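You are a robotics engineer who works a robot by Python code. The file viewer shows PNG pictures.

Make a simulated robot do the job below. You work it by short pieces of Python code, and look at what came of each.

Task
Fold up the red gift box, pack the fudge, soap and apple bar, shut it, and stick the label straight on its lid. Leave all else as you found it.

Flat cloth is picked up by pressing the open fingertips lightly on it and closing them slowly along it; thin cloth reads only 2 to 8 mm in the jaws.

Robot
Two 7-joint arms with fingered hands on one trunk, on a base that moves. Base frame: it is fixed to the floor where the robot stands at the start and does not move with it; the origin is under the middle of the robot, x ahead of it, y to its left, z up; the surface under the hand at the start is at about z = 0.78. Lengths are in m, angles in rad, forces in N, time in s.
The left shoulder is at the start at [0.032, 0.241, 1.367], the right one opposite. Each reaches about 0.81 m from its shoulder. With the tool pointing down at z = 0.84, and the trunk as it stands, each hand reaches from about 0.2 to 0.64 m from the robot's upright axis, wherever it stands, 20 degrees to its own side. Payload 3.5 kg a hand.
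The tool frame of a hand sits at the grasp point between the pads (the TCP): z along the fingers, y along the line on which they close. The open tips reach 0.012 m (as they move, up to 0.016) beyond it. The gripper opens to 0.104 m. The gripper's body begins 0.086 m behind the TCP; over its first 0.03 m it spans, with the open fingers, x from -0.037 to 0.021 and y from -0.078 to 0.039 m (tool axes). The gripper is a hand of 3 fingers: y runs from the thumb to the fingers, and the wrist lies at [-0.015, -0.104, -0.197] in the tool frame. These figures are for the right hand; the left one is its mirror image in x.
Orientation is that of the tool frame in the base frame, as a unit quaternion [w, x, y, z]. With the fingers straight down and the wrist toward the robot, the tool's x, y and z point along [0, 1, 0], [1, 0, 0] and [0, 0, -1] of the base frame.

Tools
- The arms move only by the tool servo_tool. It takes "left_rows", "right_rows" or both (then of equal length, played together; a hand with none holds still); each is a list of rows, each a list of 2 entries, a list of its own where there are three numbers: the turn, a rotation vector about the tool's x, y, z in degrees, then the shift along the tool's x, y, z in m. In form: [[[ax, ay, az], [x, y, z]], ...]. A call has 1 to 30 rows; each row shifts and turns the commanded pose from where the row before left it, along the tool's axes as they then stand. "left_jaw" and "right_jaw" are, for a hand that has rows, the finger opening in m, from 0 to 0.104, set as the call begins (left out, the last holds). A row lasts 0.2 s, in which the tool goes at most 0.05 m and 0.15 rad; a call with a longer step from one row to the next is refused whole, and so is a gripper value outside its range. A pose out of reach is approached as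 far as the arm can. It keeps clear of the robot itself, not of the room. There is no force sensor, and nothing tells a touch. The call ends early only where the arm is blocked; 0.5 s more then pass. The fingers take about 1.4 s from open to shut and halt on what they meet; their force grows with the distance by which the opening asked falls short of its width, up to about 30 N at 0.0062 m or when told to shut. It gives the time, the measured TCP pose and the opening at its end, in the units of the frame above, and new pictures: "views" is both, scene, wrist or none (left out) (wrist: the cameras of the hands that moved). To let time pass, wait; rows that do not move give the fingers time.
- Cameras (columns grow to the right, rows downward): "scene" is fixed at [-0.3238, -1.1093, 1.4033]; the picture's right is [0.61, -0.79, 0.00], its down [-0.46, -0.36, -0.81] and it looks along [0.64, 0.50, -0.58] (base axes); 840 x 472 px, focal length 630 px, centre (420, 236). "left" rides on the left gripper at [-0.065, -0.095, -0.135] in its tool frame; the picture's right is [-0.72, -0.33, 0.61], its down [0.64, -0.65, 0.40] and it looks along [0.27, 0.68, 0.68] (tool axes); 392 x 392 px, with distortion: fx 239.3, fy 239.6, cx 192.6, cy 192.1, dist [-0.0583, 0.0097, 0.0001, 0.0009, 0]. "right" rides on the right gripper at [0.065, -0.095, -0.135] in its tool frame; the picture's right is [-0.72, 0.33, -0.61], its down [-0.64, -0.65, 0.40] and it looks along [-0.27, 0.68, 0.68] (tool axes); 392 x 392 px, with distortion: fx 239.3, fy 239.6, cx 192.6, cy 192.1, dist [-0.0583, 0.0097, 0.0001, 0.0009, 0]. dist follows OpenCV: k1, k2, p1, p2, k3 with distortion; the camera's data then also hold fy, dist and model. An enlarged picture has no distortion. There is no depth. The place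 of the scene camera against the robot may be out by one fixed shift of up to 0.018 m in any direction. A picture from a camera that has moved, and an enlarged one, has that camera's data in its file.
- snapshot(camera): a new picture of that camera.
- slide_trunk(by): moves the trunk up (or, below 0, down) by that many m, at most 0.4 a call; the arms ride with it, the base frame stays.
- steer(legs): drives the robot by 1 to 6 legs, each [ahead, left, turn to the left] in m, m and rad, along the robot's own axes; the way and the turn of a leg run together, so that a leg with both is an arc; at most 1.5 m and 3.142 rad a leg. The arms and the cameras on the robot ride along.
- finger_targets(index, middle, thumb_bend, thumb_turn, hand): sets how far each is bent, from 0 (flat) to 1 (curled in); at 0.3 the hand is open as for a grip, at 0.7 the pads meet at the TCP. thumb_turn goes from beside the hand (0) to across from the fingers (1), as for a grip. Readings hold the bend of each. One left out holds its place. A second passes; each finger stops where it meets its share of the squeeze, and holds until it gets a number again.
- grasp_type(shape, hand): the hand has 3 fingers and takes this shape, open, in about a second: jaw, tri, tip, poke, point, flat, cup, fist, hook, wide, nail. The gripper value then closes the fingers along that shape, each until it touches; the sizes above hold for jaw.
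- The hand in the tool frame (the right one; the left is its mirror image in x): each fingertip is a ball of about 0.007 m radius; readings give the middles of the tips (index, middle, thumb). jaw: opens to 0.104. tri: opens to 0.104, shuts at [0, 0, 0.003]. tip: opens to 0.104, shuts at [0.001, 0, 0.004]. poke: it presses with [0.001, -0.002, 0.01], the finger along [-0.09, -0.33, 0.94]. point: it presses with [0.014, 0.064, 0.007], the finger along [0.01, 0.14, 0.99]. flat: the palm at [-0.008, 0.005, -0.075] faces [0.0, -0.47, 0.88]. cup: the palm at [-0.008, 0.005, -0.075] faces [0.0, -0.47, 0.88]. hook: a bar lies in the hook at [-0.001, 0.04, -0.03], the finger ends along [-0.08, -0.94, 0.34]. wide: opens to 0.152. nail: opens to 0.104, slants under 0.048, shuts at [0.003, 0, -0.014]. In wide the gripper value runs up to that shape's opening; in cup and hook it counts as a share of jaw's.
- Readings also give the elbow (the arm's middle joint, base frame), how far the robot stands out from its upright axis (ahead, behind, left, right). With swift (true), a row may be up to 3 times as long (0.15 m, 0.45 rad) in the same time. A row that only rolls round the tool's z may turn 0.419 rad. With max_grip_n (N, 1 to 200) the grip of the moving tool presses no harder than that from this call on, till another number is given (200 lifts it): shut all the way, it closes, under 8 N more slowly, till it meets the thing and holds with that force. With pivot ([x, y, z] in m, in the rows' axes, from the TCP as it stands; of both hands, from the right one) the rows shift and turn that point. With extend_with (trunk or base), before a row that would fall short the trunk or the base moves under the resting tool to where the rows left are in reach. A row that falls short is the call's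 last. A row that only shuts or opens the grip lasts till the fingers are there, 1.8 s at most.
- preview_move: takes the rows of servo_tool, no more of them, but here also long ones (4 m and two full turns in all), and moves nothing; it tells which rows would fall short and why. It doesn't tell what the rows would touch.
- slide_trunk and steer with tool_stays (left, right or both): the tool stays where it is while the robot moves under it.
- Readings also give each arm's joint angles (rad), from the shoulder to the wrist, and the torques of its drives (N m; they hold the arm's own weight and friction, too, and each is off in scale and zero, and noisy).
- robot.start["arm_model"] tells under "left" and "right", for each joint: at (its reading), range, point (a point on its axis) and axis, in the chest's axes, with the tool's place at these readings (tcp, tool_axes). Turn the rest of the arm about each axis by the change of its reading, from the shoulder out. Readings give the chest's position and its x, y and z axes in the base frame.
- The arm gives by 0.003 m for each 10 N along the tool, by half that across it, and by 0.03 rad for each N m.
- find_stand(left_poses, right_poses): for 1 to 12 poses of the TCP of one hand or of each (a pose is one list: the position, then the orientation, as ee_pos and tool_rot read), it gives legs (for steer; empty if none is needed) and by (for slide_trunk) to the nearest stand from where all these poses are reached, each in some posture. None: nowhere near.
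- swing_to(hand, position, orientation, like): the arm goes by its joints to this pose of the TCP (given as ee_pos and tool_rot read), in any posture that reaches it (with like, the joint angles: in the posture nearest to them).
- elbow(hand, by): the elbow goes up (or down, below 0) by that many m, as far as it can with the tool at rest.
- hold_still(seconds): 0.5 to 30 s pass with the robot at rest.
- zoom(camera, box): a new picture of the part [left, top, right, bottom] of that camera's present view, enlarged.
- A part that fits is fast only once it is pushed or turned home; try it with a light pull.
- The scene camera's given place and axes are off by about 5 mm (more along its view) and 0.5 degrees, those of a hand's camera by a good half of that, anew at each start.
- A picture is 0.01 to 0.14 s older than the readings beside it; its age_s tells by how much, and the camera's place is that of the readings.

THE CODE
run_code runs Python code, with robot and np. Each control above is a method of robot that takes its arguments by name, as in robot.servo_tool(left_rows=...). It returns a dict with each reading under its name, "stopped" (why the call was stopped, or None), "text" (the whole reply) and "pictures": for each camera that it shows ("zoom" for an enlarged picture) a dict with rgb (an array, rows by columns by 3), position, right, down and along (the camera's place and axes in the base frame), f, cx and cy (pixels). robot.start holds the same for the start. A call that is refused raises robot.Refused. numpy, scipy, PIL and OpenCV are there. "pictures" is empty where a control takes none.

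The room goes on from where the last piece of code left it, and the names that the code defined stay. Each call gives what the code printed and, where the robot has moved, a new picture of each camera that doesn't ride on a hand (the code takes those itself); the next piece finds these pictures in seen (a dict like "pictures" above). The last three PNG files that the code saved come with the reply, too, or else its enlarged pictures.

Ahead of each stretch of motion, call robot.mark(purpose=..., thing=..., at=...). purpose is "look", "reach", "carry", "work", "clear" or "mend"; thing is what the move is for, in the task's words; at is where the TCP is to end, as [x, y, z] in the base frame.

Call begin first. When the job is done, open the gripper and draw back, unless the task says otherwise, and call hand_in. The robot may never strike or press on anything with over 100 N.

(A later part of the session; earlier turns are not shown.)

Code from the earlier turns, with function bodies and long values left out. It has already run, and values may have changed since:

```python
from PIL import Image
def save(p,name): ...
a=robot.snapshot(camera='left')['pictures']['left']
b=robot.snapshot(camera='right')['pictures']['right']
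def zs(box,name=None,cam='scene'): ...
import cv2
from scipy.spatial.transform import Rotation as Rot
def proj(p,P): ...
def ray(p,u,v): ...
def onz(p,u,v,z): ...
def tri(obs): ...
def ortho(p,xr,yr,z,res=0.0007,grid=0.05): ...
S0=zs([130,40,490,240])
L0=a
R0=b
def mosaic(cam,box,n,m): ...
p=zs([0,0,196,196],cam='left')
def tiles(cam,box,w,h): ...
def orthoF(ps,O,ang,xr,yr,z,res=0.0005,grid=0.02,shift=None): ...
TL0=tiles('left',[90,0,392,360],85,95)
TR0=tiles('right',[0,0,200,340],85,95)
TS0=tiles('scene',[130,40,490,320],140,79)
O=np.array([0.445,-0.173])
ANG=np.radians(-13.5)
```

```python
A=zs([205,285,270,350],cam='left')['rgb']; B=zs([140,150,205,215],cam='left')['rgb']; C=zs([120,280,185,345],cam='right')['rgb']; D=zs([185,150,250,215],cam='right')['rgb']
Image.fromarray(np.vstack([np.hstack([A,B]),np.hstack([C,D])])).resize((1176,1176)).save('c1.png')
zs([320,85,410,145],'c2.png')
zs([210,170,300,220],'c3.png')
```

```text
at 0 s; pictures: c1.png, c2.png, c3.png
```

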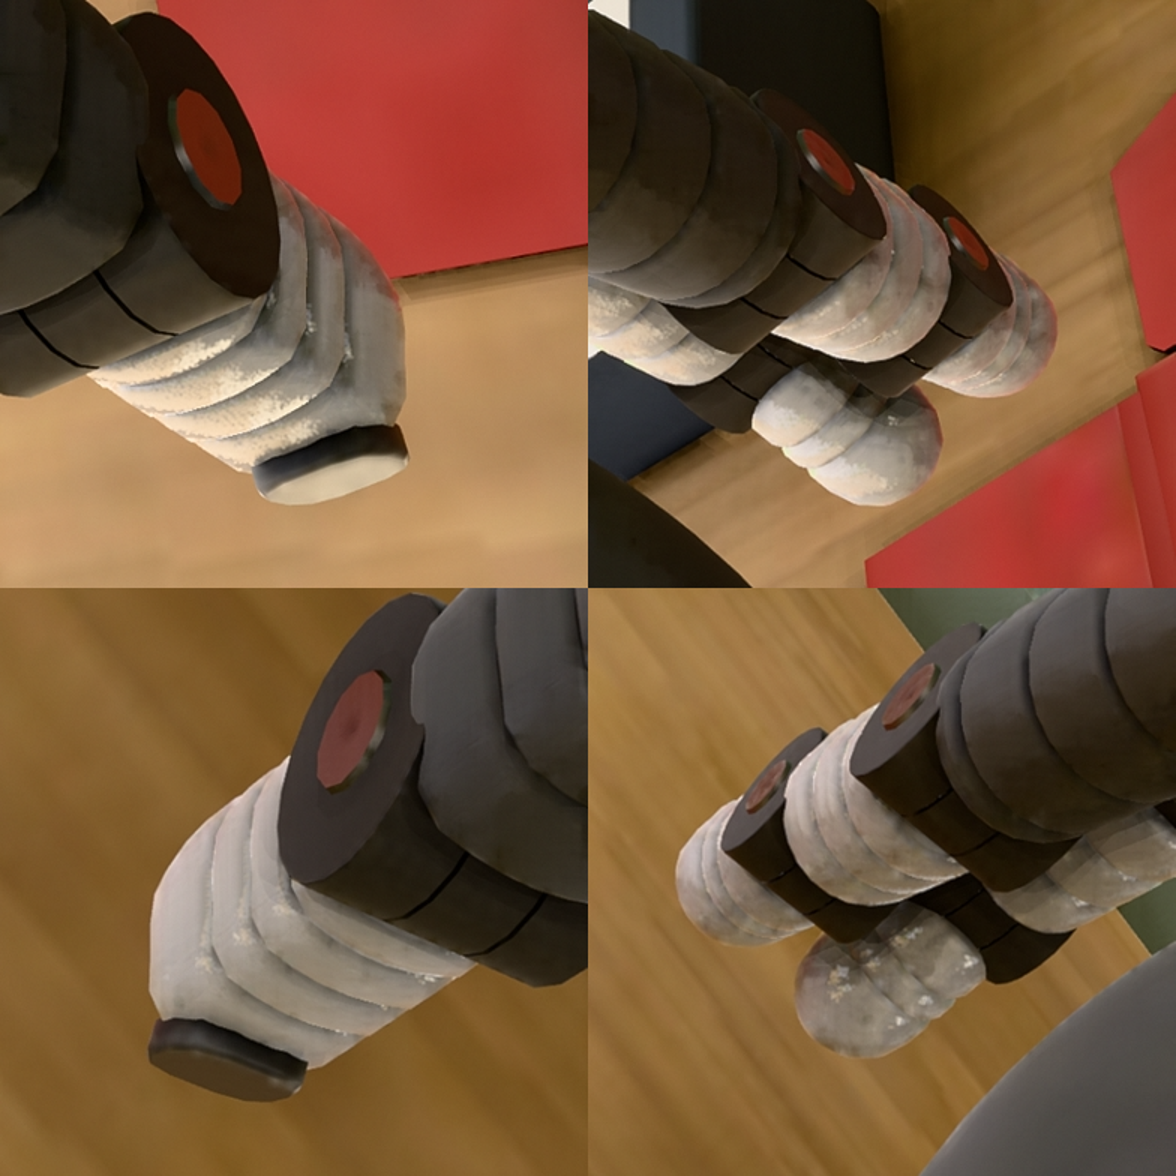

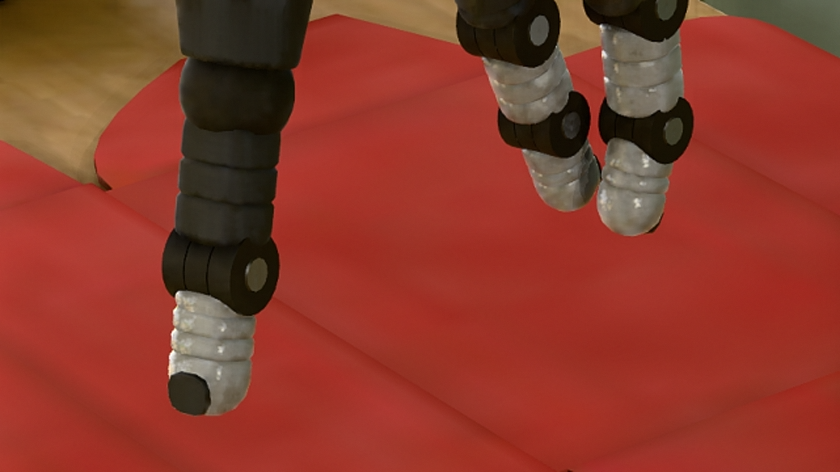

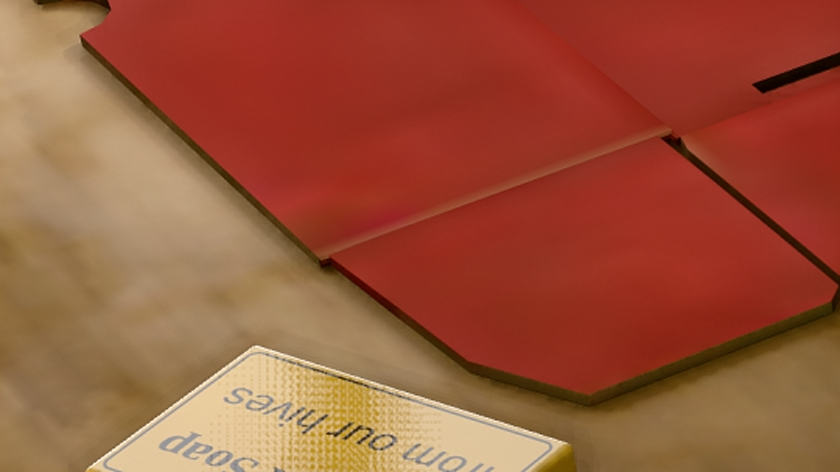

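```python
AM=robot.start['arm_model']
def fk(h,q,allp=False):
    m=AM[h]; T=np.eye(4); pts=[]
    for i in range(7):
        ax=np.array(m['axis'][i]); ax/=np.linalg.norm(ax); pt=np.array(m['point'][i])
        pts.append(T[:3,:3]@pt+T[:3,3])
        Rm=Rot.from_rotvec(ax*(q[i]-m['at'][i])).as_matrix(); Ti=np.eye(4); Ti[:3,:3]=Rm; Ti[:3,3]=pt-Rm@pt; T=T@Ti
    p=T[:3,:3]@np.array(m['tcp'])+T[:3,3]; Rm=T[:3,:3]@np.array(m['tool_axes']).T
    return (p,Rm,pts) if allp else (p,Rm)
for h in ('left','right'):
    P=np.array(AM[h]['point']); print(h,np.linalg.norm(P[3]-P[1]),np.linalg.norm(P[5]-P[3]),np.linalg.norm(P[6]-P[5]))
    ds=[]
    for e in np.arange(0.04,1.0,0.1):
        q=np.array(AM[h]['at']); q[3]=e; _,_,pts=fk(h,q,True); ds.append(round(np.linalg.norm(pts[5]-pts[1]),3))
    print(ds)
Sc=robot.start['pictures']['scene']
ca,sa=np.cos(ANG),np.sin(ANG)
def tobox(P,O_=None):
    O_=O if O_ is None else O_
    d=np.asarray(P)[:2]-O_; return np.array([ca*d[0]+sa*d[1],-sa*d[0]+ca*d[1]])
for n,(u,v) in dict(edge1=(100,150),edge2=(328,471),back=(560,167),card1=(531,246),card2=(753,433)).items():
    P=onz(Sc,u,v,0.78)-[0.005,0.014,0]; print(n,P.round(3),tobox(P).round(3))
print('robot',tobox([0,0]))
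r=robot.preview_move(right_rows=[[[0,0,-30],[0.05,0,0]],[[0,0,0],[0,0.05,0]]]); print(r['text'])
```

```text
left 0.30293334250293413 0.27989106809614345 0.05503635162326805
[np.float64(0.581), np.float64(0.583), np.float64(0.583), np.float64(0.581), np.float64(0.579), np.float64(0.574), np.float64(0.569), np.float64(0.562), np.float64(0.553), np.float64(0.543)]
right 0.3029198904000858 0.2798236230199302 0.055036442472238295
[np.float64(0.581), np.float64(0.582), np.float64(0.583), np.float64(0.581), np.float64(0.578), np.float64(0.574), np.float64(0.569), np.float64(0.562), np.float64(0.553), np.float64(0.543)]
edge1 [0.195 0.131 0.78 ] [-0.314  0.237]
edge2 [-0.06  -0.785  0.78 ] [-0.348 -0.713]
back [ 0.72  -0.668  0.78 ] [ 0.383 -0.417]
card1 [ 0.45  -0.754  0.78 ] [ 0.141 -0.564]
card2 [ 0.284 -1.147  0.78 ] [ 0.071 -0.985]
robot [-0.47309066  0.06433681]
every row is in reach
right fingertips at the last pose, as now bent (base frame): [[0.462, -0.35, 0.951], [0.471, -0.364, 0.95], [0.364, -0.414, 0.953]]
at 0 s; pictures: scene
```

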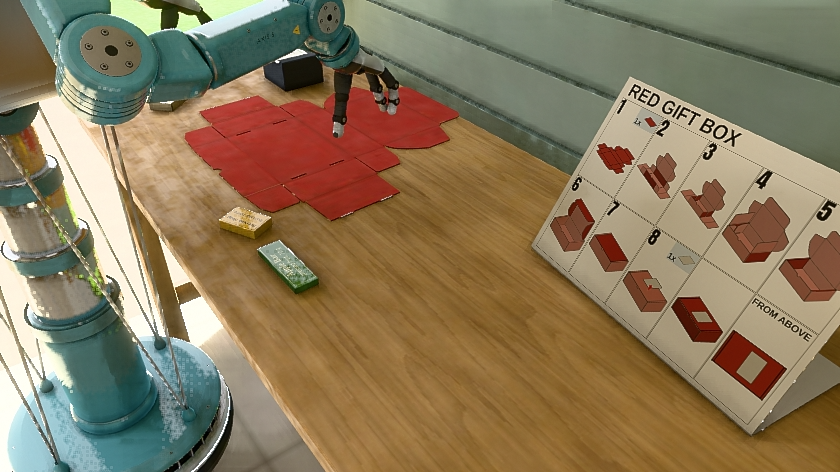

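```python
LOG=[]
def show(r,keys=('ee_pos','tool_rot','grip_width','fingertips','joint torques'),hands=('left','right')):
    print('t',r.get('t'),'stopped',r['stopped'])
    for h in hands:
        print(' ',h,{k:np.round(r[f'{h}_{k}'],4).tolist() for k in keys})
robot.mark(purpose='reach',thing='red gift box',at=[0.344,-0.0485,0.86])
d=np.array([sa*0.066,-ca*0.066])
r=robot.steer(legs=[[float(d[0]),float(d[1]),float(ANG)]],tool_stays='both'); print(r['text'])
r=robot.slide_trunk(by=-0.12); print(r['text']); last=r
```

```text
t: 2.9
left_ee_pos: [0.3427, -0.0471, 0.9809]
left_tool_rot: [0.002, 0.708, 0.706, -0.001]
left_grip_width: 0.1036
left_shape: jaw
left_bend: [0.3, 0.3, 0.3, 0.97]
left_fingertips: [[-0.0068, 0.0585, 0.0031], [0.011, 0.0589, 0.0041], [-0.0006, -0.0584, 0.002]]
left_joint angles: [0.122, 0.223, -0.77, 2.169, -0.328, -1.716, 0.937]
left_joint torques: [5.79, -1.29, 1.03, 4.15, -0.45, 0.38, 0.05]
left_elbow: [0.1202, 0.1988, 1.0722]
right_ee_pos: [0.3708, -0.4582, 0.9549]
right_tool_rot: [0.0, 0.707, 0.707, -0.002]
right_grip_width: 0.1037
right_shape: jaw
right_bend: [0.3, 0.3, 0.3, 0.97]
right_fingertips: [[0.0056, 0.058, 0.0038], [-0.0103, 0.059, 0.0037], [-0.0005, -0.0592, 0.0022]]
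right_joint angles: [0.213, 0.527, -0.188, 1.744, 0.546, -1.159, 0.021]
right_joint torques: [7.44, 4.39, 3.22, 5.05, 0.07, 0.59, 0.11]
right_elbow: [-0.0078, -0.4637, 1.1119]
trunk travel left (down, up): [-0.461, 0.293]
robot x, y, heading: [-0.0236, -0.0626, -0.24]
stands out: [0.554, 0.24, 0.358, 0.457]
chest position: [-0.0106, -0.0649, 1.3665]
chest axes: [[0.9719, -0.2329, -0.0346], [0.2331, 0.9725, 0.0001], [0.0336, -0.0082, 0.9994]]
t: 4.9
left_ee_pos: [0.3426, -0.0475, 0.8617]
left_tool_rot: [0.003, 0.708, 0.706, -0.001]
left_grip_width: 0.1036
left_shape: jaw
left_bend: [0.3, 0.3, 0.3, 0.97]
left_fingertips: [[-0.0068, 0.0585, 0.0031], [0.011, 0.0589, 0.0041], [-0.0006, -0.0584, 0.002]]
left_joint angles: [0.124, 0.229, -0.792, 2.232, -0.379, -1.733, 0.937]
left_joint torques: [4.16, -0.39, 1.11, 4.19, -0.35, 0.51, 0.11]
left_elbow: [0.1241, 0.1982, 0.9479]
right_ee_pos: [0.3707, -0.4584, 0.8351]
right_tool_rot: [0.0, 0.708, 0.706, -0.002]
right_grip_width: 0.1037
right_shape: jaw
right_bend: [0.3, 0.3, 0.3, 0.97]
right_fingertips: [[0.0056, 0.058, 0.0038], [-0.0103, 0.059, 0.0037], [-0.0005, -0.0592, 0.0022]]
right_joint angles: [0.216, 0.632, -0.243, 1.838, 0.571, -1.122, 0.133]
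right_joint torques: [7.4, 3.75, 3.11, 5.04, -0.03, 0.61, 0.1]
right_elbow: [-0.0114, -0.4899, 1.0018]
trunk travel left (down, up): [-0.341, 0.413]
robot x, y, heading: [-0.0237, -0.0626, -0.24]
stands out: [0.554, 0.24, 0.362, 0.486]
chest position: [0.0106, -0.0697, 1.2463]
chest axes: [[0.9679, -0.2321, -0.0962], [0.2331, 0.9724, -0.0001], [0.0936, -0.0224, 0.9954]]
at 5 s; pictures: scene
```

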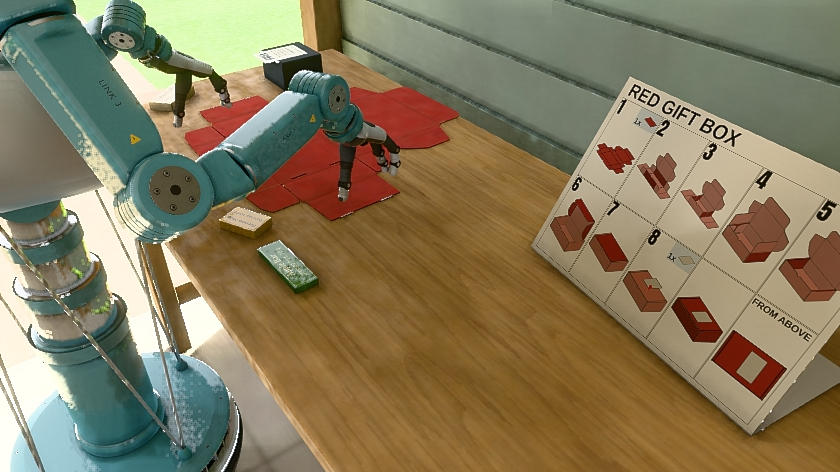

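```python
TL1=tiles('left',[90,0,392,360],85,95); TR1=tiles('right',[0,0,260,340],85,95)
zs([245,30,345,95],'c1.png')
Image.fromarray(orthoF(TL1,O,ANG,(-0.2,0.2),(-0.15,0.33),0.783,res=0.0004)).save('oL.png')
Image.fromarray(orthoF(TR1,O,ANG,(-0.1,0.33),(-0.33,0.15),0.783,res=0.0004)).save('oR.png')
```

```text
at 5 s; pictures: c1.png, oL.png, oR.png
```

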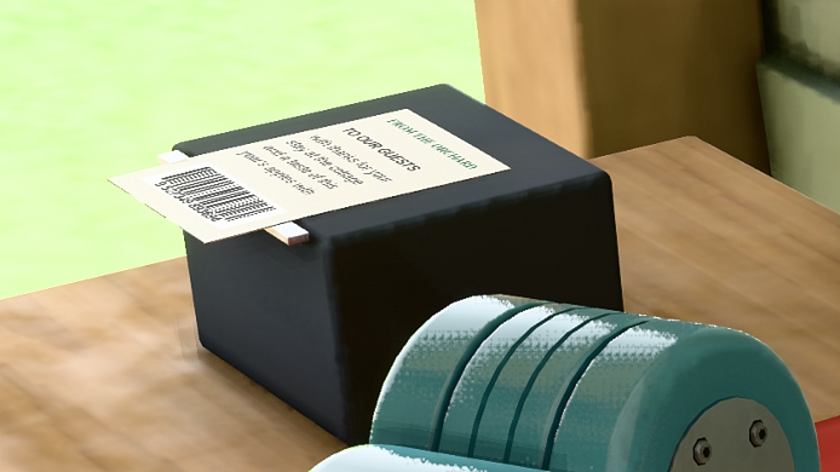

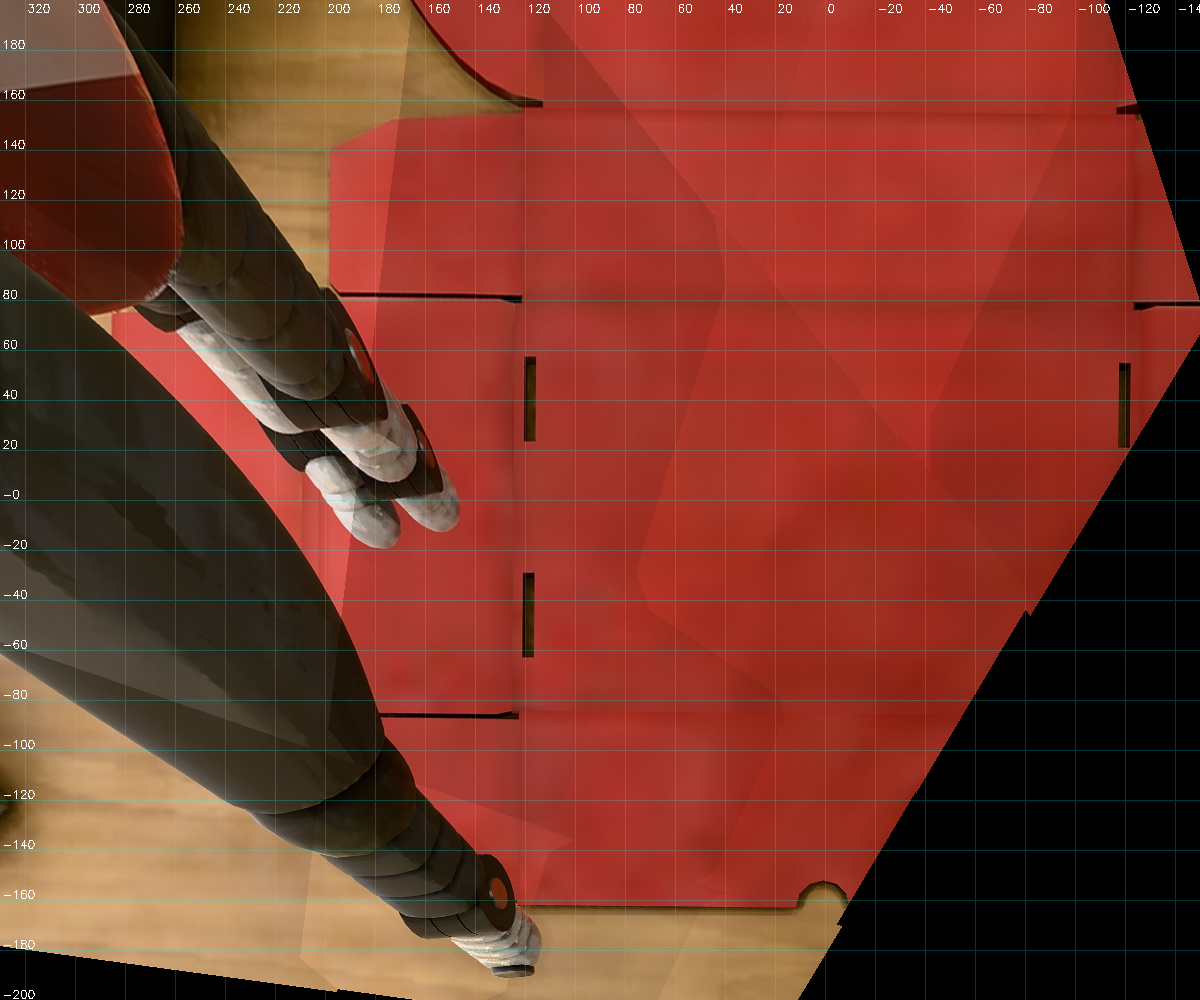

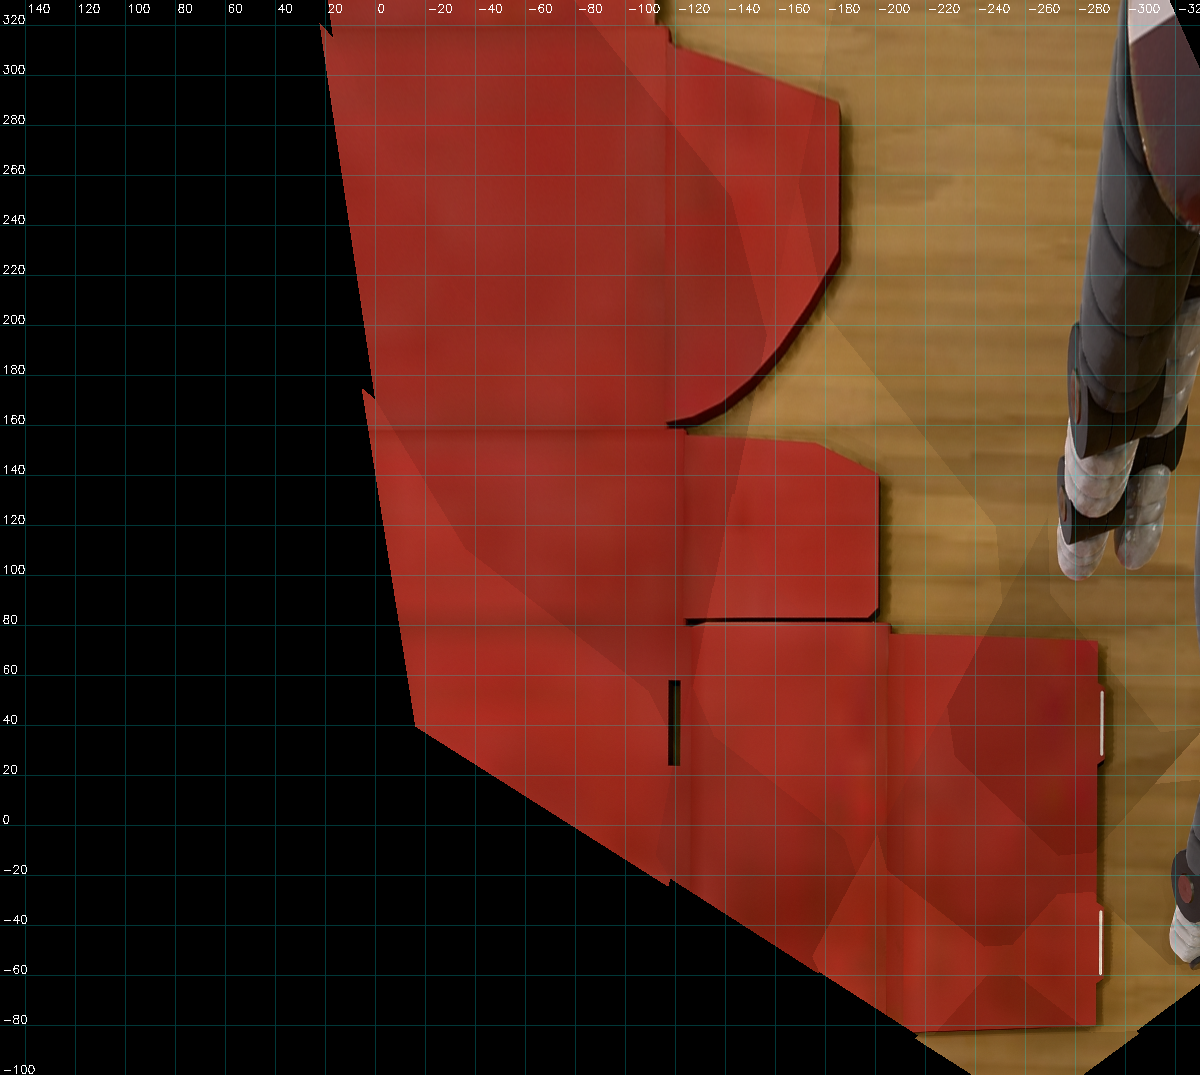

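```python
def pose(r,h):
    q=r[f'{h}_tool_rot']; return np.array(r[f'{h}_ee_pos'],float),Rot.from_quat([q[1],q[2],q[3],q[0]]).as_matrix()
def tips(r,h):
    p,Rm=pose(r,h); return p+np.array(r[f'{h}_fingertips'])@Rm.T
def draw_tips(p,r,hands=('left','right')):
    im=p['rgb'].copy()
    for h in hands:
        for t in tips(r,h):
            uv=proj(p,t); dd=np.linalg.norm(t-p['position'])
            if abs(uv[0])<5000 and abs(uv[1])<5000:
                cv2.circle(im,(int(uv[0]),int(uv[1])),int(p['f']*0.007/dd),(0,255,0),1); cv2.circle(im,(int(uv[0]),int(uv[1])),1,(0,255,0),-1)
    return im
Z1=zs([310,135,430,215]); Z2=zs([150,70,270,140])
Image.fromarray(np.vstack([draw_tips(Z1,last),draw_tips(Z2,last)])).save('c1.png')
print(proj(Z1,tips(last,'right')),proj(Z2,tips(last,'left')))
W=[zs([205,285,270,350],cam='left'),zs([140,150,205,215],cam='left'),zs([120,280,185,345],cam='right'),zs([185,150,250,215],cam='right')]
ims=[draw_tips(w,last) for w in W]
Image.fromarray(np.vstack([np.hstack(ims[:2]),np.hstack(ims[2:])])).save('c2.png')
for w,h in zip(W,('left','left','right','right')): print(proj(w,tips(last,h)).round(0).tolist())
```

```text
[[522.79582949 222.02198756]
 [564.62491216 236.29945078]
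 [274.00283615 384.34649248]] [[564.88145861 253.04163129]
 [529.81762327 241.2560607 ]
 [226.8421922  377.36998859]]
[[-104.0, -583.0], [-179.0, -510.0], [207.0, 198.0]]
[[278.0, 201.0], [198.0, 278.0], [606.0, 1025.0]]
[[478.0, -543.0], [550.0, -483.0], [173.0, 238.0]]
[[95.0, 214.0], [171.0, 277.0], [-225.0, 1035.0]]
at 5 s; pictures: c1.png, c2.png
```

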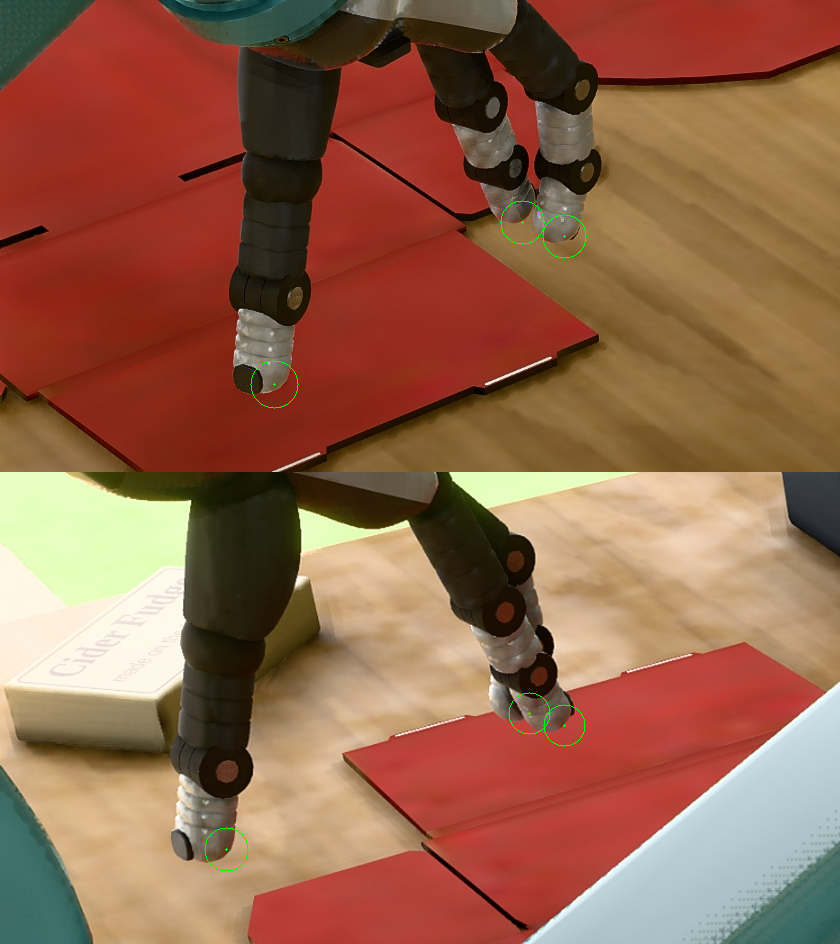

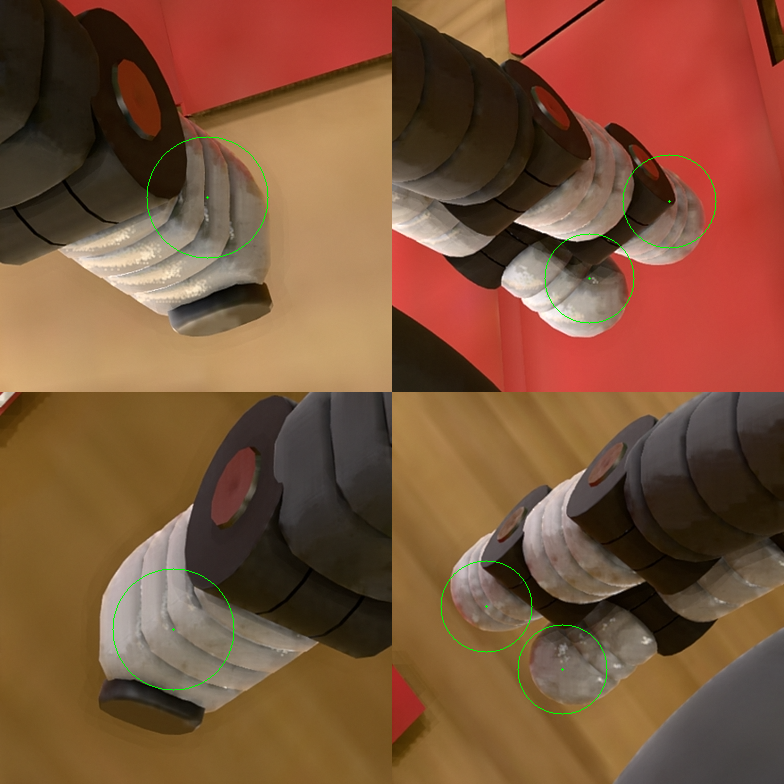

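```python
from scipy.optimize import least_squares
def opt(O_,xr1,yr1,res,c,r_,z=0.783):
    X=xr1-r_*res; Y=yr1-c*res; return np.array([O_[0]+ca*X-sa*Y,O_[1]+sa*X+ca*Y,z])
obs=[]
def addo(cam,p,O_,xr1,yr1,res,d):
    for k,(c,r_) in d.items():
        P=opt(O_,xr1,yr1,res,c,r_); v=P-p['position']; obs.append((cam,p,k,v/np.linalg.norm(v)))
addo('scene',TS0[0],O+[0.005,0.014],.42,.33,.0005,dict(sLB=(430.5,758),sLF=(431,932),sRB=(912,759),sRF=(912,934),fR1=(1042,264),fR2=(1042,383),fL1=(301,262),no=(672,1146),tLB=(89,757),tRB=(1253,759),tRF=(1253,934)))
addo('left',TL0[0],O,.42,.33,.0005,dict(sLB=(425.5,758),sLF=(424,931),sRB=(901.5,762.5),fR1=(1034,273),fR2=(1034,389),fL1=(302,267),no=(660,1143),tLB=(89,755)))
addo('right',TR0[0],O,.42,.33,.0005,dict(sRB=(907,757.5),fR1=(1038,265),fR2=(1038,384),tRB=(1246,758),tRF=(1245,931)))
addo('left',TL1[0],O,.2,.33,.0004,dict(sLB=(530,399),sLF=(528.5,615),sRB=(1124.5,405),no=(823,881)))
addo('right',TR1[0],O,.33,.15,.0004,dict(sRB=(674.5,723),fR1=(839,102),fR2=(839,250),tRB=(1102,723),tRF=(1100.5,943)))
tR,tL=tips(last,'right'),tips(last,'left')
fixed=[('scene',Z1,tR[0],(513,201)),('scene',Z1,tR[1],(559,218)),('scene',Z1,tR[2],(264,368)),('scene',Z2,tL[0],(548,236)),('scene',Z2,tL[1],(510,226)),('scene',Z2,tL[2],(208,366)),
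 ('left',W[0],tL[2],(205,228)),('left',W[1],tL[0],(268,219)),('left',W[1],tL[1],(190,294)),('right',W[2],tR[2],(166,230)),('right',W[3],tR[0],(101,198)),('right',W[3],tR[1],(179,270))]
names=sorted({o[2] for o in obs}); cams=['scene','left','right']
def axes(p): return np.array([p['right'],p['down'],p['along']]).T
def corr(p,e):
    A=axes(p); A2=A@Rot.from_rotvec(e[:3]).as_matrix(); q=dict(p); q['right'],q['down'],q['along']=A2.T; q['position']=p['position']+A@e[3:]; return q
def resid(x):
    E=dict(zip(cams,x[:18].reshape(3,6))); P=dict(zip(names,x[21:].reshape(-1,3))); dodo=x[18:21]; out=[]
    for cam,p,k,v in obs:
        A=axes(p); e=E[cam]; v2=A@Rot.from_rotvec(e[:3]).as_matrix()@np.linalg.inv(A)@v; c=p['position']+A@e[3:]
        if p is TL1[0] or p is TR1[0]:
            Rz=Rot.from_rotvec([0,0,dodo[2]]).as_matrix(); c=Rz@c+[dodo[0],dodo[1],0]; v2=Rz@v2
        out+=list(np.cross(v2,P[k]-c)/0.0005)
    for cam,p,X,uv in fixed:
        q=corr(p,E[cam]); out+=list(np.cross(ray(q,*uv),X-q['position'])/0.0009)
    out+=list(E['scene'][:3]/0.009)+list(E['scene'][3:]/0.012)
    for c in cams[1:]: out+=list(E[c][:3]/0.005)+list(E[c][3:]/0.0025)
    out+=list(dodo/[0.002,0.002,0.004])
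    zf=[P[k][2] for k in ('sLB','sLF','sRB','sRF')]; out+=list((np.array(zf)-np.mean(zf))/0.0001)
    return np.array(out)
x0=np.concatenate([np.zeros(21)]+[[0.44,-0.17,0.783]]*len(names))
s=least_squares(resid,x0,x_scale=0.005); print(np.sqrt(np.mean(s.fun**2)))
CE=dict(zip(cams,s.x[:18].reshape(3,6))); print({k:v.round(4) for k,v in CE.items()},s.x[18:21].round(4))
cov=np.linalg.inv(s.jac.T@s.jac); sd=np.sqrt(np.diag(cov))[21:].reshape(-1,3)
for k,P,e in zip(names,s.x[21:].reshape(-1,3),sd): print(k,(tobox(P)*1000).round(1),round(P[2],4),(e*1000).round(1))
```

```text
0.41606718468118037
{'scene': array([-0.0022,  0.0019,  0.0056, -0.0004,  0.0026,  0.0063]), 'left': array([-0.0025,  0.0058,  0.0015, -0.    , -0.0026,  0.0001]), 'right': array([-0.0017, -0.0089,  0.0047,  0.001 ,  0.0014,  0.0007])} [ 0.0001 -0.0011 -0.0009]
fL1 [283.8 174.7] 0.7835 [2.2 1.3 1.7]
fR1 [ 281.9 -189.4] 0.7831 [1.4 0.9 1.2]
fR2 [ 223.3 -189.2] 0.7835 [1.3 0.9 1.1]
no [-151.1   -2.4] 0.7834 [0.7 0.7 0.9]
sLB [ 40.4 113.9] 0.7837 [1.1 0.9 0.8]
sLF [-45.3 114.9] 0.7837 [0.9 0.8 0.8]
sRB [  38.6 -123.4] 0.7837 [0.8 0.7 0.8]
sRF [ -47.5 -122.7] 0.7837 [1.1 1.2 0.8]
tLB [ 40.8 280.2] 0.7849 [1.9 1.8 1.6]
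tRB [  37.5 -292.3] 0.784 [0.8 0.6 0.9]
tRF [ -48.6 -291.8] 0.7841 [0.7 0.6 0.9]
at 5 s; pictures: none, as the robot has not moved
```

```python
from scipy.interpolate import PchipInterpolator
O=O+np.array([[ca,-sa],[sa,ca]])@np.array([-0.0035,-0.0036]); ANG=np.radians(-13.95); ca,sa=np.cos(ANG),np.sin(ANG); ZT=0.7805
def setframe(O_,A_):
    global O,ANG,ca,sa
    O=np.array(O_,float); ANG=A_; ca,sa=np.cos(ANG),np.sin(ANG)
def RZ(): return Rot.from_rotvec([0,0,ANG]).as_matrix()
def B(X,Y=None,Z=None):
    v=np.array(X if Y is None else [X,Y,Z],float)/1000
    return v@RZ().T+[O[0],O[1],ZT]
def iB(P): return (np.asarray(P)-[O[0],O[1],ZT])@RZ()*1000
R0_=np.array([[0,1,0],[1,0,0],[0,0,-1.]]).T
def RB(yaw=0,pitch=0,roll=0):
    # pitch>0: fingers point toward tool +y (wrist sinks); roll>0: fingers point toward tool +x
    return RZ()@Rot.from_euler('z',yaw,degrees=True).as_matrix()@R0_@Rot.from_euler('y',roll,degrees=True).as_matrix()@Rot.from_euler('x',-pitch,degrees=True).as_matrix()
def PT(pt,Rm,off=(0,0,0)):
    return (B(pt)-Rm@(np.array(off,float)/1000),Rm)
_zs=zs
def zs(box,name=None,cam='scene'):
    return corr(_zs(box,name,cam),CE[cam])
def snap(cam): return corr(robot.snapshot(camera=cam)['pictures'][cam],CE[cam])
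def nsteps(a,b,v,w): return max(np.linalg.norm(b[0]-a[0])/v,np.linalg.norm(Rot.from_matrix(a[1].T@b[1]).as_rotvec())/w,1e-3)
def path(start,wps,v=0.04,w=0.13,n=None):
    ps=[start]+[x[:2] for x in wps]; vs=[x[2] if len(x)>2 else v for x in wps]
    t=np.concatenate([[0],np.cumsum([nsteps(a,b,vv,w) for a,b,vv in zip(ps[:-1],ps[1:],vs)])])
    qs=[Rot.from_matrix(p[1]).as_quat() for p in ps]
    for i in range(1,len(qs)):
        if qs[i]@qs[i-1]<0: qs[i]=-qs[i]
    f=PchipInterpolator(t,np.hstack([np.array([p[0] for p in ps]),np.array(qs)]))
    N=max(int(np.ceil(t[-1]-1e-6)),1) if n is None else n
    while True:
        S=f(np.linspace(0,t[-1],N+1)); out=[(s_[:3],Rot.from_quat(s_[3:]).as_matrix()) for s_ in S]
        if max(nsteps(a,b,0.0495,0.148) for a,b in zip(out[:-1],out[1:]))<=1: return out[1:]
        N+=1
def torows(start,ps):
    rows=[];a=start
    for b in ps:
        rows.append([np.degrees(Rot.from_matrix(a[1].T@b[1]).as_rotvec()).tolist(),(a[1].T@(b[0]-a[0])).tolist()]); a=b
    return rows
def plan(left,right,v,w,sync=True):
    W_={h:x for h,x in (('left',left),('right',right)) if x is not None}
    P={h:path(CMD[h],x,v,w) for h,x in W_.items()}
    N=max(len(x) for x in P.values())
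    for h in P:
        if len(P[h])<N: P[h]=path(CMD[h],W_[h],v,w,N) if sync else P[h]+[P[h][-1]]*(N-len(P[h]))
    N=max(len(x) for x in P.values())
    for h in P: P[h]=P[h]+[P[h][-1]]*(N-len(P[h]))
    return P,N
def prev(left=None,right=None,v=0.04,w=0.13,sync=True):
    P,N=plan(left,right,v,w,sync)
    if N>30:
        idx=np.unique(np.round(np.linspace(0,N-1,30)).astype(int)); P={h:[x[i] for i in idx] for h,x in P.items()}
    print(N,'rows:',robot.preview_move(**{h+'_rows':torows(CMD[h],x) for h,x in P.items()})['text'])
def state(r=None,hands=('left','right')):
    r=r or last
    print('t',r.get('t'),'stopped',r['stopped'])
    for h in hands:
        p,Rm=pose(r,h)
        print(' ',h,'tcp',iB(p).round(1),'err',(iB(p)-iB(CMD[h][0])).round(1),'rot err',np.degrees(Rot.from_matrix(CMD[h][1].T@Rm).as_rotvec()).round(1),'w',r[h+'_grip_width'],'elbow',iB(r[h+'_elbow']).round(0))
        print('    tips box',iB(tips(r,h)).round(1).tolist(),'tool',(np.array(r[h+'_fingertips'])*1000).round(1).tolist())
        print('    q',r[h+'_joint angles'],'tau',r[h+'_joint torques'])
def go(left=None,right=None,lj=None,rj=None,v=0.04,w=0.13,sync=True,quiet=False,**kw):
    global last
    P,N=plan(left,right,v,w,sync); k=0
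    nch=int(np.ceil(N/30)); sz=int(np.ceil(N/nch))
    while k<N:
        a={h+'_rows':torows(CMD[h],x[k:k+sz]) for h,x in P.items()}
        if k==0:
            if lj is not None: a['left_jaw']=lj
            if rj is not None: a['right_jaw']=rj
        last=robot.servo_tool(**a,**kw); LOG.append(last)
        for h,x in P.items(): CMD[h]=x[min(k+sz,N)-1]
        if last['stopped'] or 'short' in last['text']:
            print('!!',last['text']); break
        k+=sz
    if not quiet: state(last,tuple(P))
    return last
def mark(purpose,thing,ps): robot.mark(purpose=purpose,thing=thing,at=[round(float(x),4) for x in ps[0]])
CMD={h:pose(last,h) for h in ('left','right')}
print(robot.preview_move(left_rows=[[[0,0,0],[0,0,0]]],right_rows=[[[0,0,0],[0,0,0]]])['text'])
print(tips(last,'left').round(4),tips(last,'right').round(4))
state()
Lh=PT([15,40,35],RB(-90)); Rf=PT([-150,-70,40],RB(0))
prev(left=[Lh],right=[PT([-70,-190,75],RB(5)),Rf])
```

```text
every row is in reach
left fingertips at the last pose, as now bent (base frame): [[0.401, -0.053, 0.858], [0.402, -0.036, 0.857], [0.284, -0.047, 0.859]]
right fingertips at the last pose, as now bent (base frame): [[0.429, -0.453, 0.831], [0.43, -0.47, 0.83], [0.312, -0.459, 0.832]]
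[[ 0.4011 -0.0545  0.8588]
 [ 0.4015 -0.0367  0.8577]
 [ 0.2842 -0.0479  0.8595]] [[ 0.4287 -0.453   0.8311]
 [ 0.4297 -0.4689  0.8313]
 [ 0.3115 -0.4587  0.8331]]
t 4.9 stopped None
  left tcp [-126.2  100.7   81.2] err [0. 0. 0.] rot err [0. 0. 0.] w 0.1036 elbow [-397.  287.  167.]
    tips box [[-67.7, 108.1, 78.3], [-71.6, 125.4, 77.2], [-182.7, 86.2, 79.0]] tool [[-6.8, 58.5, 3.1], [11.0, 58.9, 4.1], [-0.6, -58.4, 2.0]]
    q [0.124, 0.229, -0.792, 2.232, -0.379, -1.733, 0.937] tau [4.16, -0.39, 1.11, 4.19, -0.35, 0.51, 0.11]
  right tcp [ 2.000e-01 -2.913e+02  5.460e+01] err [0. 0. 0.] rot err [0. 0. 0.] w 0.1037 elbow [-363. -414.  221.]
    tips box [[55.2, -272.0, 50.6], [59.9, -287.2, 50.8], [-57.2, -305.9, 52.6]] tool [[5.6, 58.0, 3.8], [-10.3, 59.0, 3.7], [-0.5, -59.2, 2.2]]
    q [0.216, 0.632, -0.243, 1.838, 0.571, -1.122, 0.133] tau [7.4, 3.75, 3.11, 5.04, -0.03, 0.61, 0.1]
14 rows: every row is in reach
left fingertips at the last pose, as now bent (base frame): [[0.446, -0.195, 0.811], [0.462, -0.2, 0.81], [0.479, -0.083, 0.812]]
right fingertips at the last pose, as now bent (base frame): [[0.336, -0.216, 0.817], [0.333, -0.233, 0.816], [0.221, -0.194, 0.818]]
at 5 s; pictures: scene
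```

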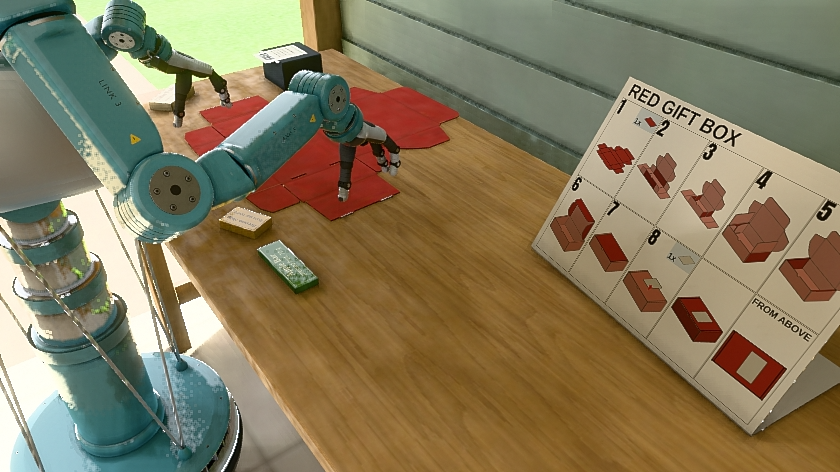

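```python
Lh=PT([15,40,26],RB(-90)); Rf=PT([-146,-70,18],RB(0))
mark('reach','red gift box front wall',Rf)
last=robot.grasp_type(shape='nail',hand='right'); print(last['right_fingertips'],last['right_bend'])
go(left=[Lh],right=[PT([-80,-170,58],RB(5)),Rf],lj=0.06,rj=0.03,v=0.045)
print(last['right_bend'],last['left_bend'])
def ZS(pt,half=60,name=None,cam='scene'):
    p=snap(cam); uv=proj(p,B(pt)); d=(B(pt)-p['position'])@p['along']; hw=p['f']*half/1000/d
    H,W_=p['rgb'].shape[:2]; hh=hw*H/W_
    cx=float(np.clip(uv[0],hw,W_-hw)); cy=float(np.clip(uv[1],hh,H-hh))
    return zs([max(cx-hw,0),max(cy-hh,0),min(cx+hw,W_),min(cy+hh,H)],name,cam)
def sv(ims,name,axis=1,scale=1):
    ims=[i['rgb'] if isinstance(i,dict) else i for i in ims]
    im=np.concatenate(ims,axis); Image.fromarray(im).resize((int(im.shape[1]*scale),int(im.shape[0]*scale)),Image.LANCZOS).save(name)
p=ZS([-146,-70,30],110); sv([draw_tips(p,last)],'c1.png')
p2=ZS([-146,-70,25],45,cam='right'); sv([snap('right'),draw_tips(p2,last),snap('left')],'c2.png',scale=1.4)
```

```text
[[-0.0002, 0.058, 0.0019], [-0.0095, -0.0032, -0.0452], [-0.0005, -0.0592, 0.0022]] [0.31, 0.92, 0.3, 0.97]
t 9.1 stopped None
  left tcp [14.1 38.4 25.1] err [-0.9 -1.6 -0.9] rot err [ 0.1 -0.4  0.1] w 0.0598 elbow [-202.  290.  266.]
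    tips box [[7.6, 1.3, 20.9], [25.3, 1.4, 21.3], [14.5, 75.4, 22.9]] tool [[-6.4, 37.1, 4.2], [11.3, 37.0, 3.7], [0.4, -37.0, 2.2]]
    q [0.878, 0.243, -0.958, 1.096, 1.309, -1.145, -1.086] tau [12.4, 0.09, 3.44, 3.64, 0.52, 0.22, 0.12]
  right tcp [-148.2  -72.5   17.2] err [-2.2 -2.5 -0.8] rot err [-0.2 -0.1  0.1] w 0.0306 elbow [-446. -289.  166.]
    tips box [[-126.5, -70.3, 31.1], [-151.6, -81.6, 63.4], [-171.7, -69.8, 32.1]] tool [[2.2, 21.7, -13.8], [-9.2, -3.3, -46.2], [2.6, -23.5, -15.0]]
    q [-0.047, 0.213, -0.768, 2.098, -0.41, -1.389, 0.791] tau [2.88, -1.83, 0.38, 5.86, -0.29, 0.44, 0.1]
[0.7, 0.93, 0.5, 1.0] [0.47, 0.47, 0.47, 1.0]
at 9 s; pictures: scene, c1.png, c2.png
```

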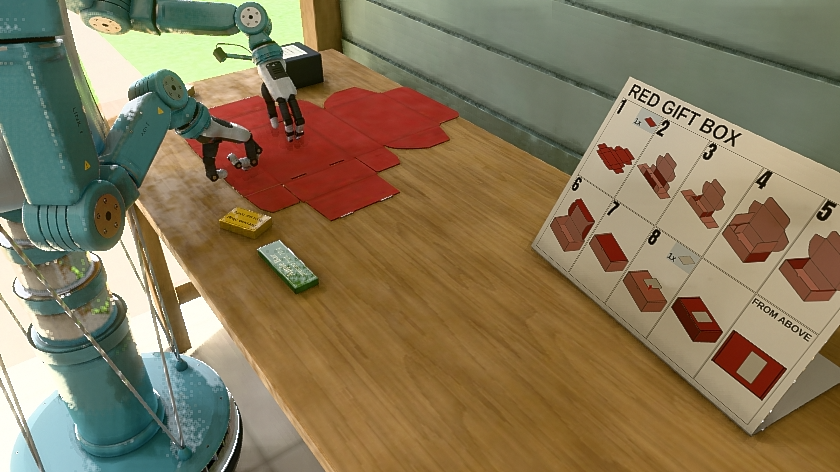

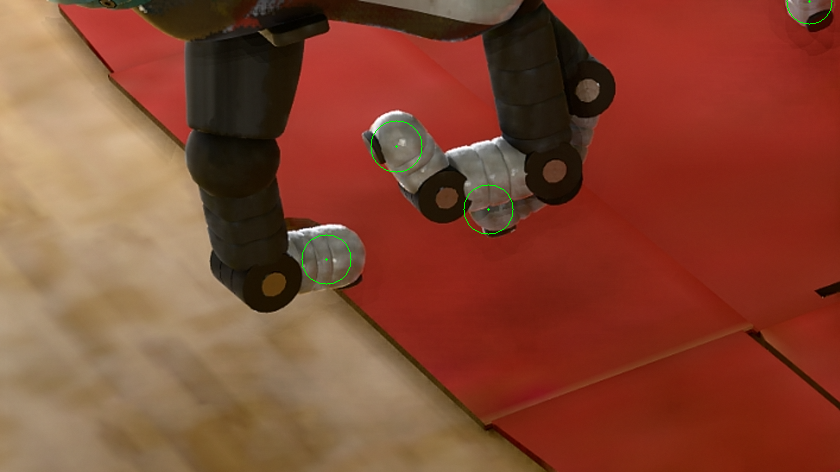

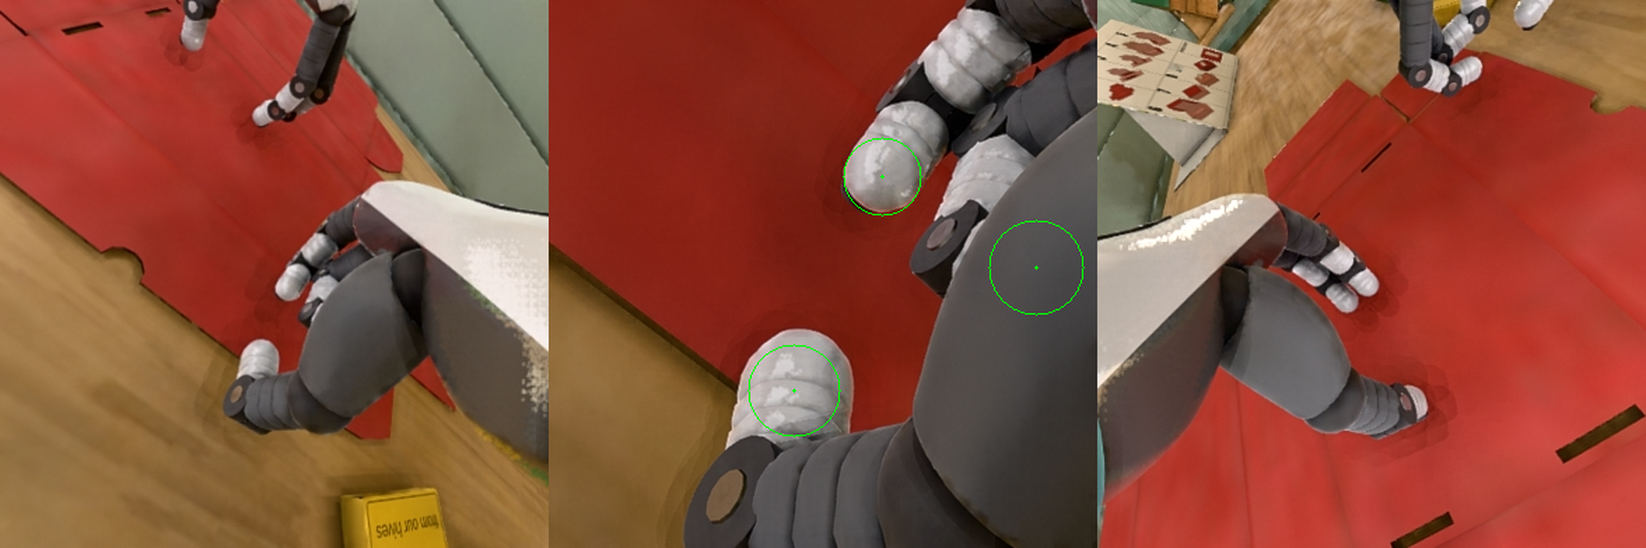

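```python
T=iB(tips(last,'right'))
p=ZS(T[2]+[0,0,0],35); q=ZS(T[2]+[10,0,5],45,cam='left')
def dots(p,pts,col=(255,255,0)):
    im=(p['rgb']).copy()
    for P in pts:
        uv=proj(p,B(P))
        if abs(uv[0])<5000 and abs(uv[1])<5000: cv2.circle(im,(int(round(uv[0])),int(round(uv[1]))),2,col,-1)
    return im
g=[T[2]+[dx,0,dz] for dx in (-20,-10,0,10) for dz in (-10,0,10)]
sv([dots(p,g)],'c1.png'); sv([dots(q,g)],'c2.png',scale=2)
```

```text
at 9 s; pictures: c1.png, c2.png
```

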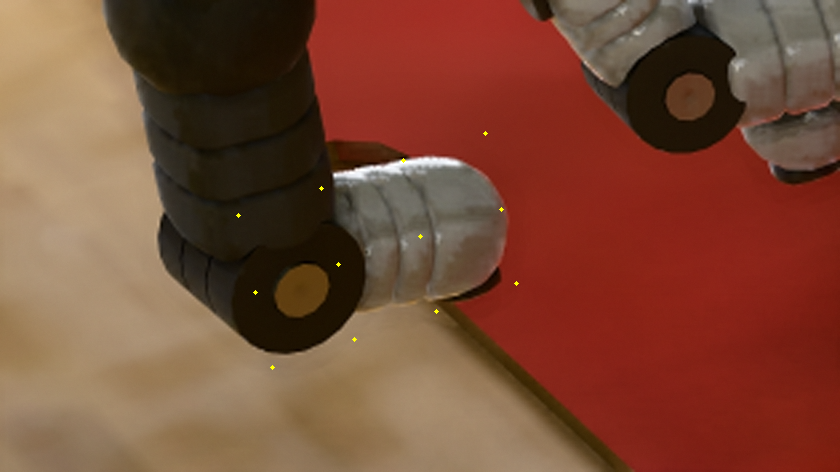

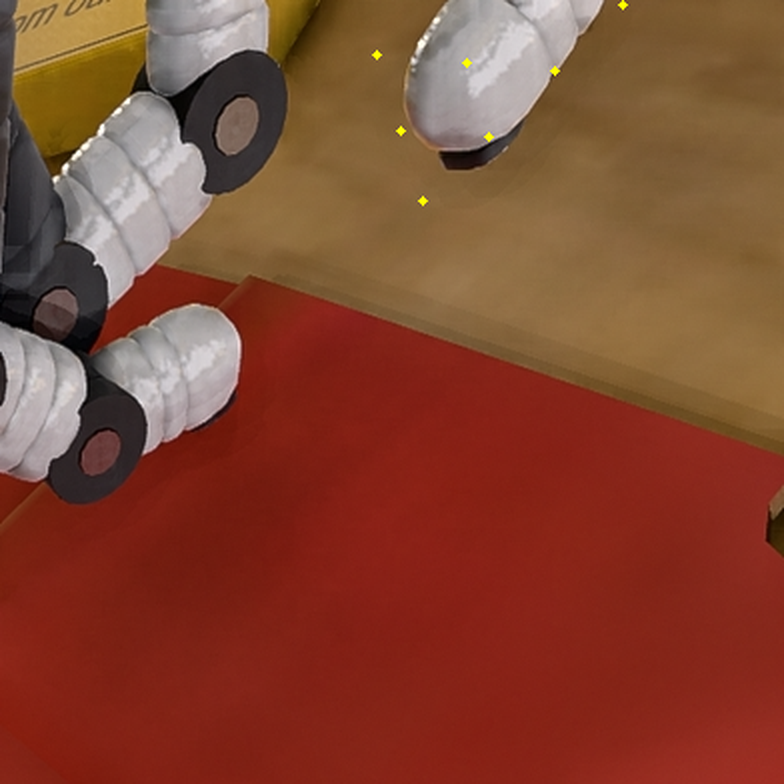

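```python
def errv(h): return iB(pose(last,h)[0])-iB(CMD[h][0])
TH=np.array([2.6,-23.5,-15.0])
eR=errv('right'); eL=errv('left')
Lh=PT(np.array([15,40,13.5])-eL,RB(-90))
Rf=PT(np.array([-173,-70,12.5])-eR,RB(0,12),TH)
mark('reach','red gift box front wall',Rf)
go(left=[Lh],right=[Rf],v=0.006,w=0.08)
```

```text
t 10.2 stopped None
  left tcp [16.3 42.5 13.6] err [ 0.4  0.9 -0.8] rot err [ 0.1 -0.1 -0.1] w 0.059 elbow [-204.  289.  261.]
    tips box [[9.9, 7.3, 9.2], [27.2, 6.8, 10.2], [16.6, 79.5, 11.5]] tool [[-6.4, 35.2, 4.4], [10.9, 35.7, 3.3], [0.4, -37.0, 2.2]]
    q [0.871, 0.229, -0.953, 1.051, 1.312, -1.129, -1.124] tau [10.96, 0.24, 2.93, 2.82, 0.28, 0.21, 0.0]
  right tcp [-144.8  -70.8    2.1] err [-0.  -0.7 -1.4] rot err [ 0.2 -0.   0.1] w 0.0306 elbow [-471. -299.  172.]
    tips box [[-126.3, -68.6, 20.0], [-157.4, -80.0, 46.7], [-170.8, -68.2, 12.0]] tool [[2.2, 21.7, -13.8], [-9.2, -3.3, -46.2], [2.6, -23.5, -15.0]]
    q [-0.138, 0.257, -0.819, 2.028, -0.677, -1.143, 0.974] tau [1.46, -1.6, 0.29, 6.05, -0.42, 0.42, 0.15]
at 10 s; pictures: scene
```

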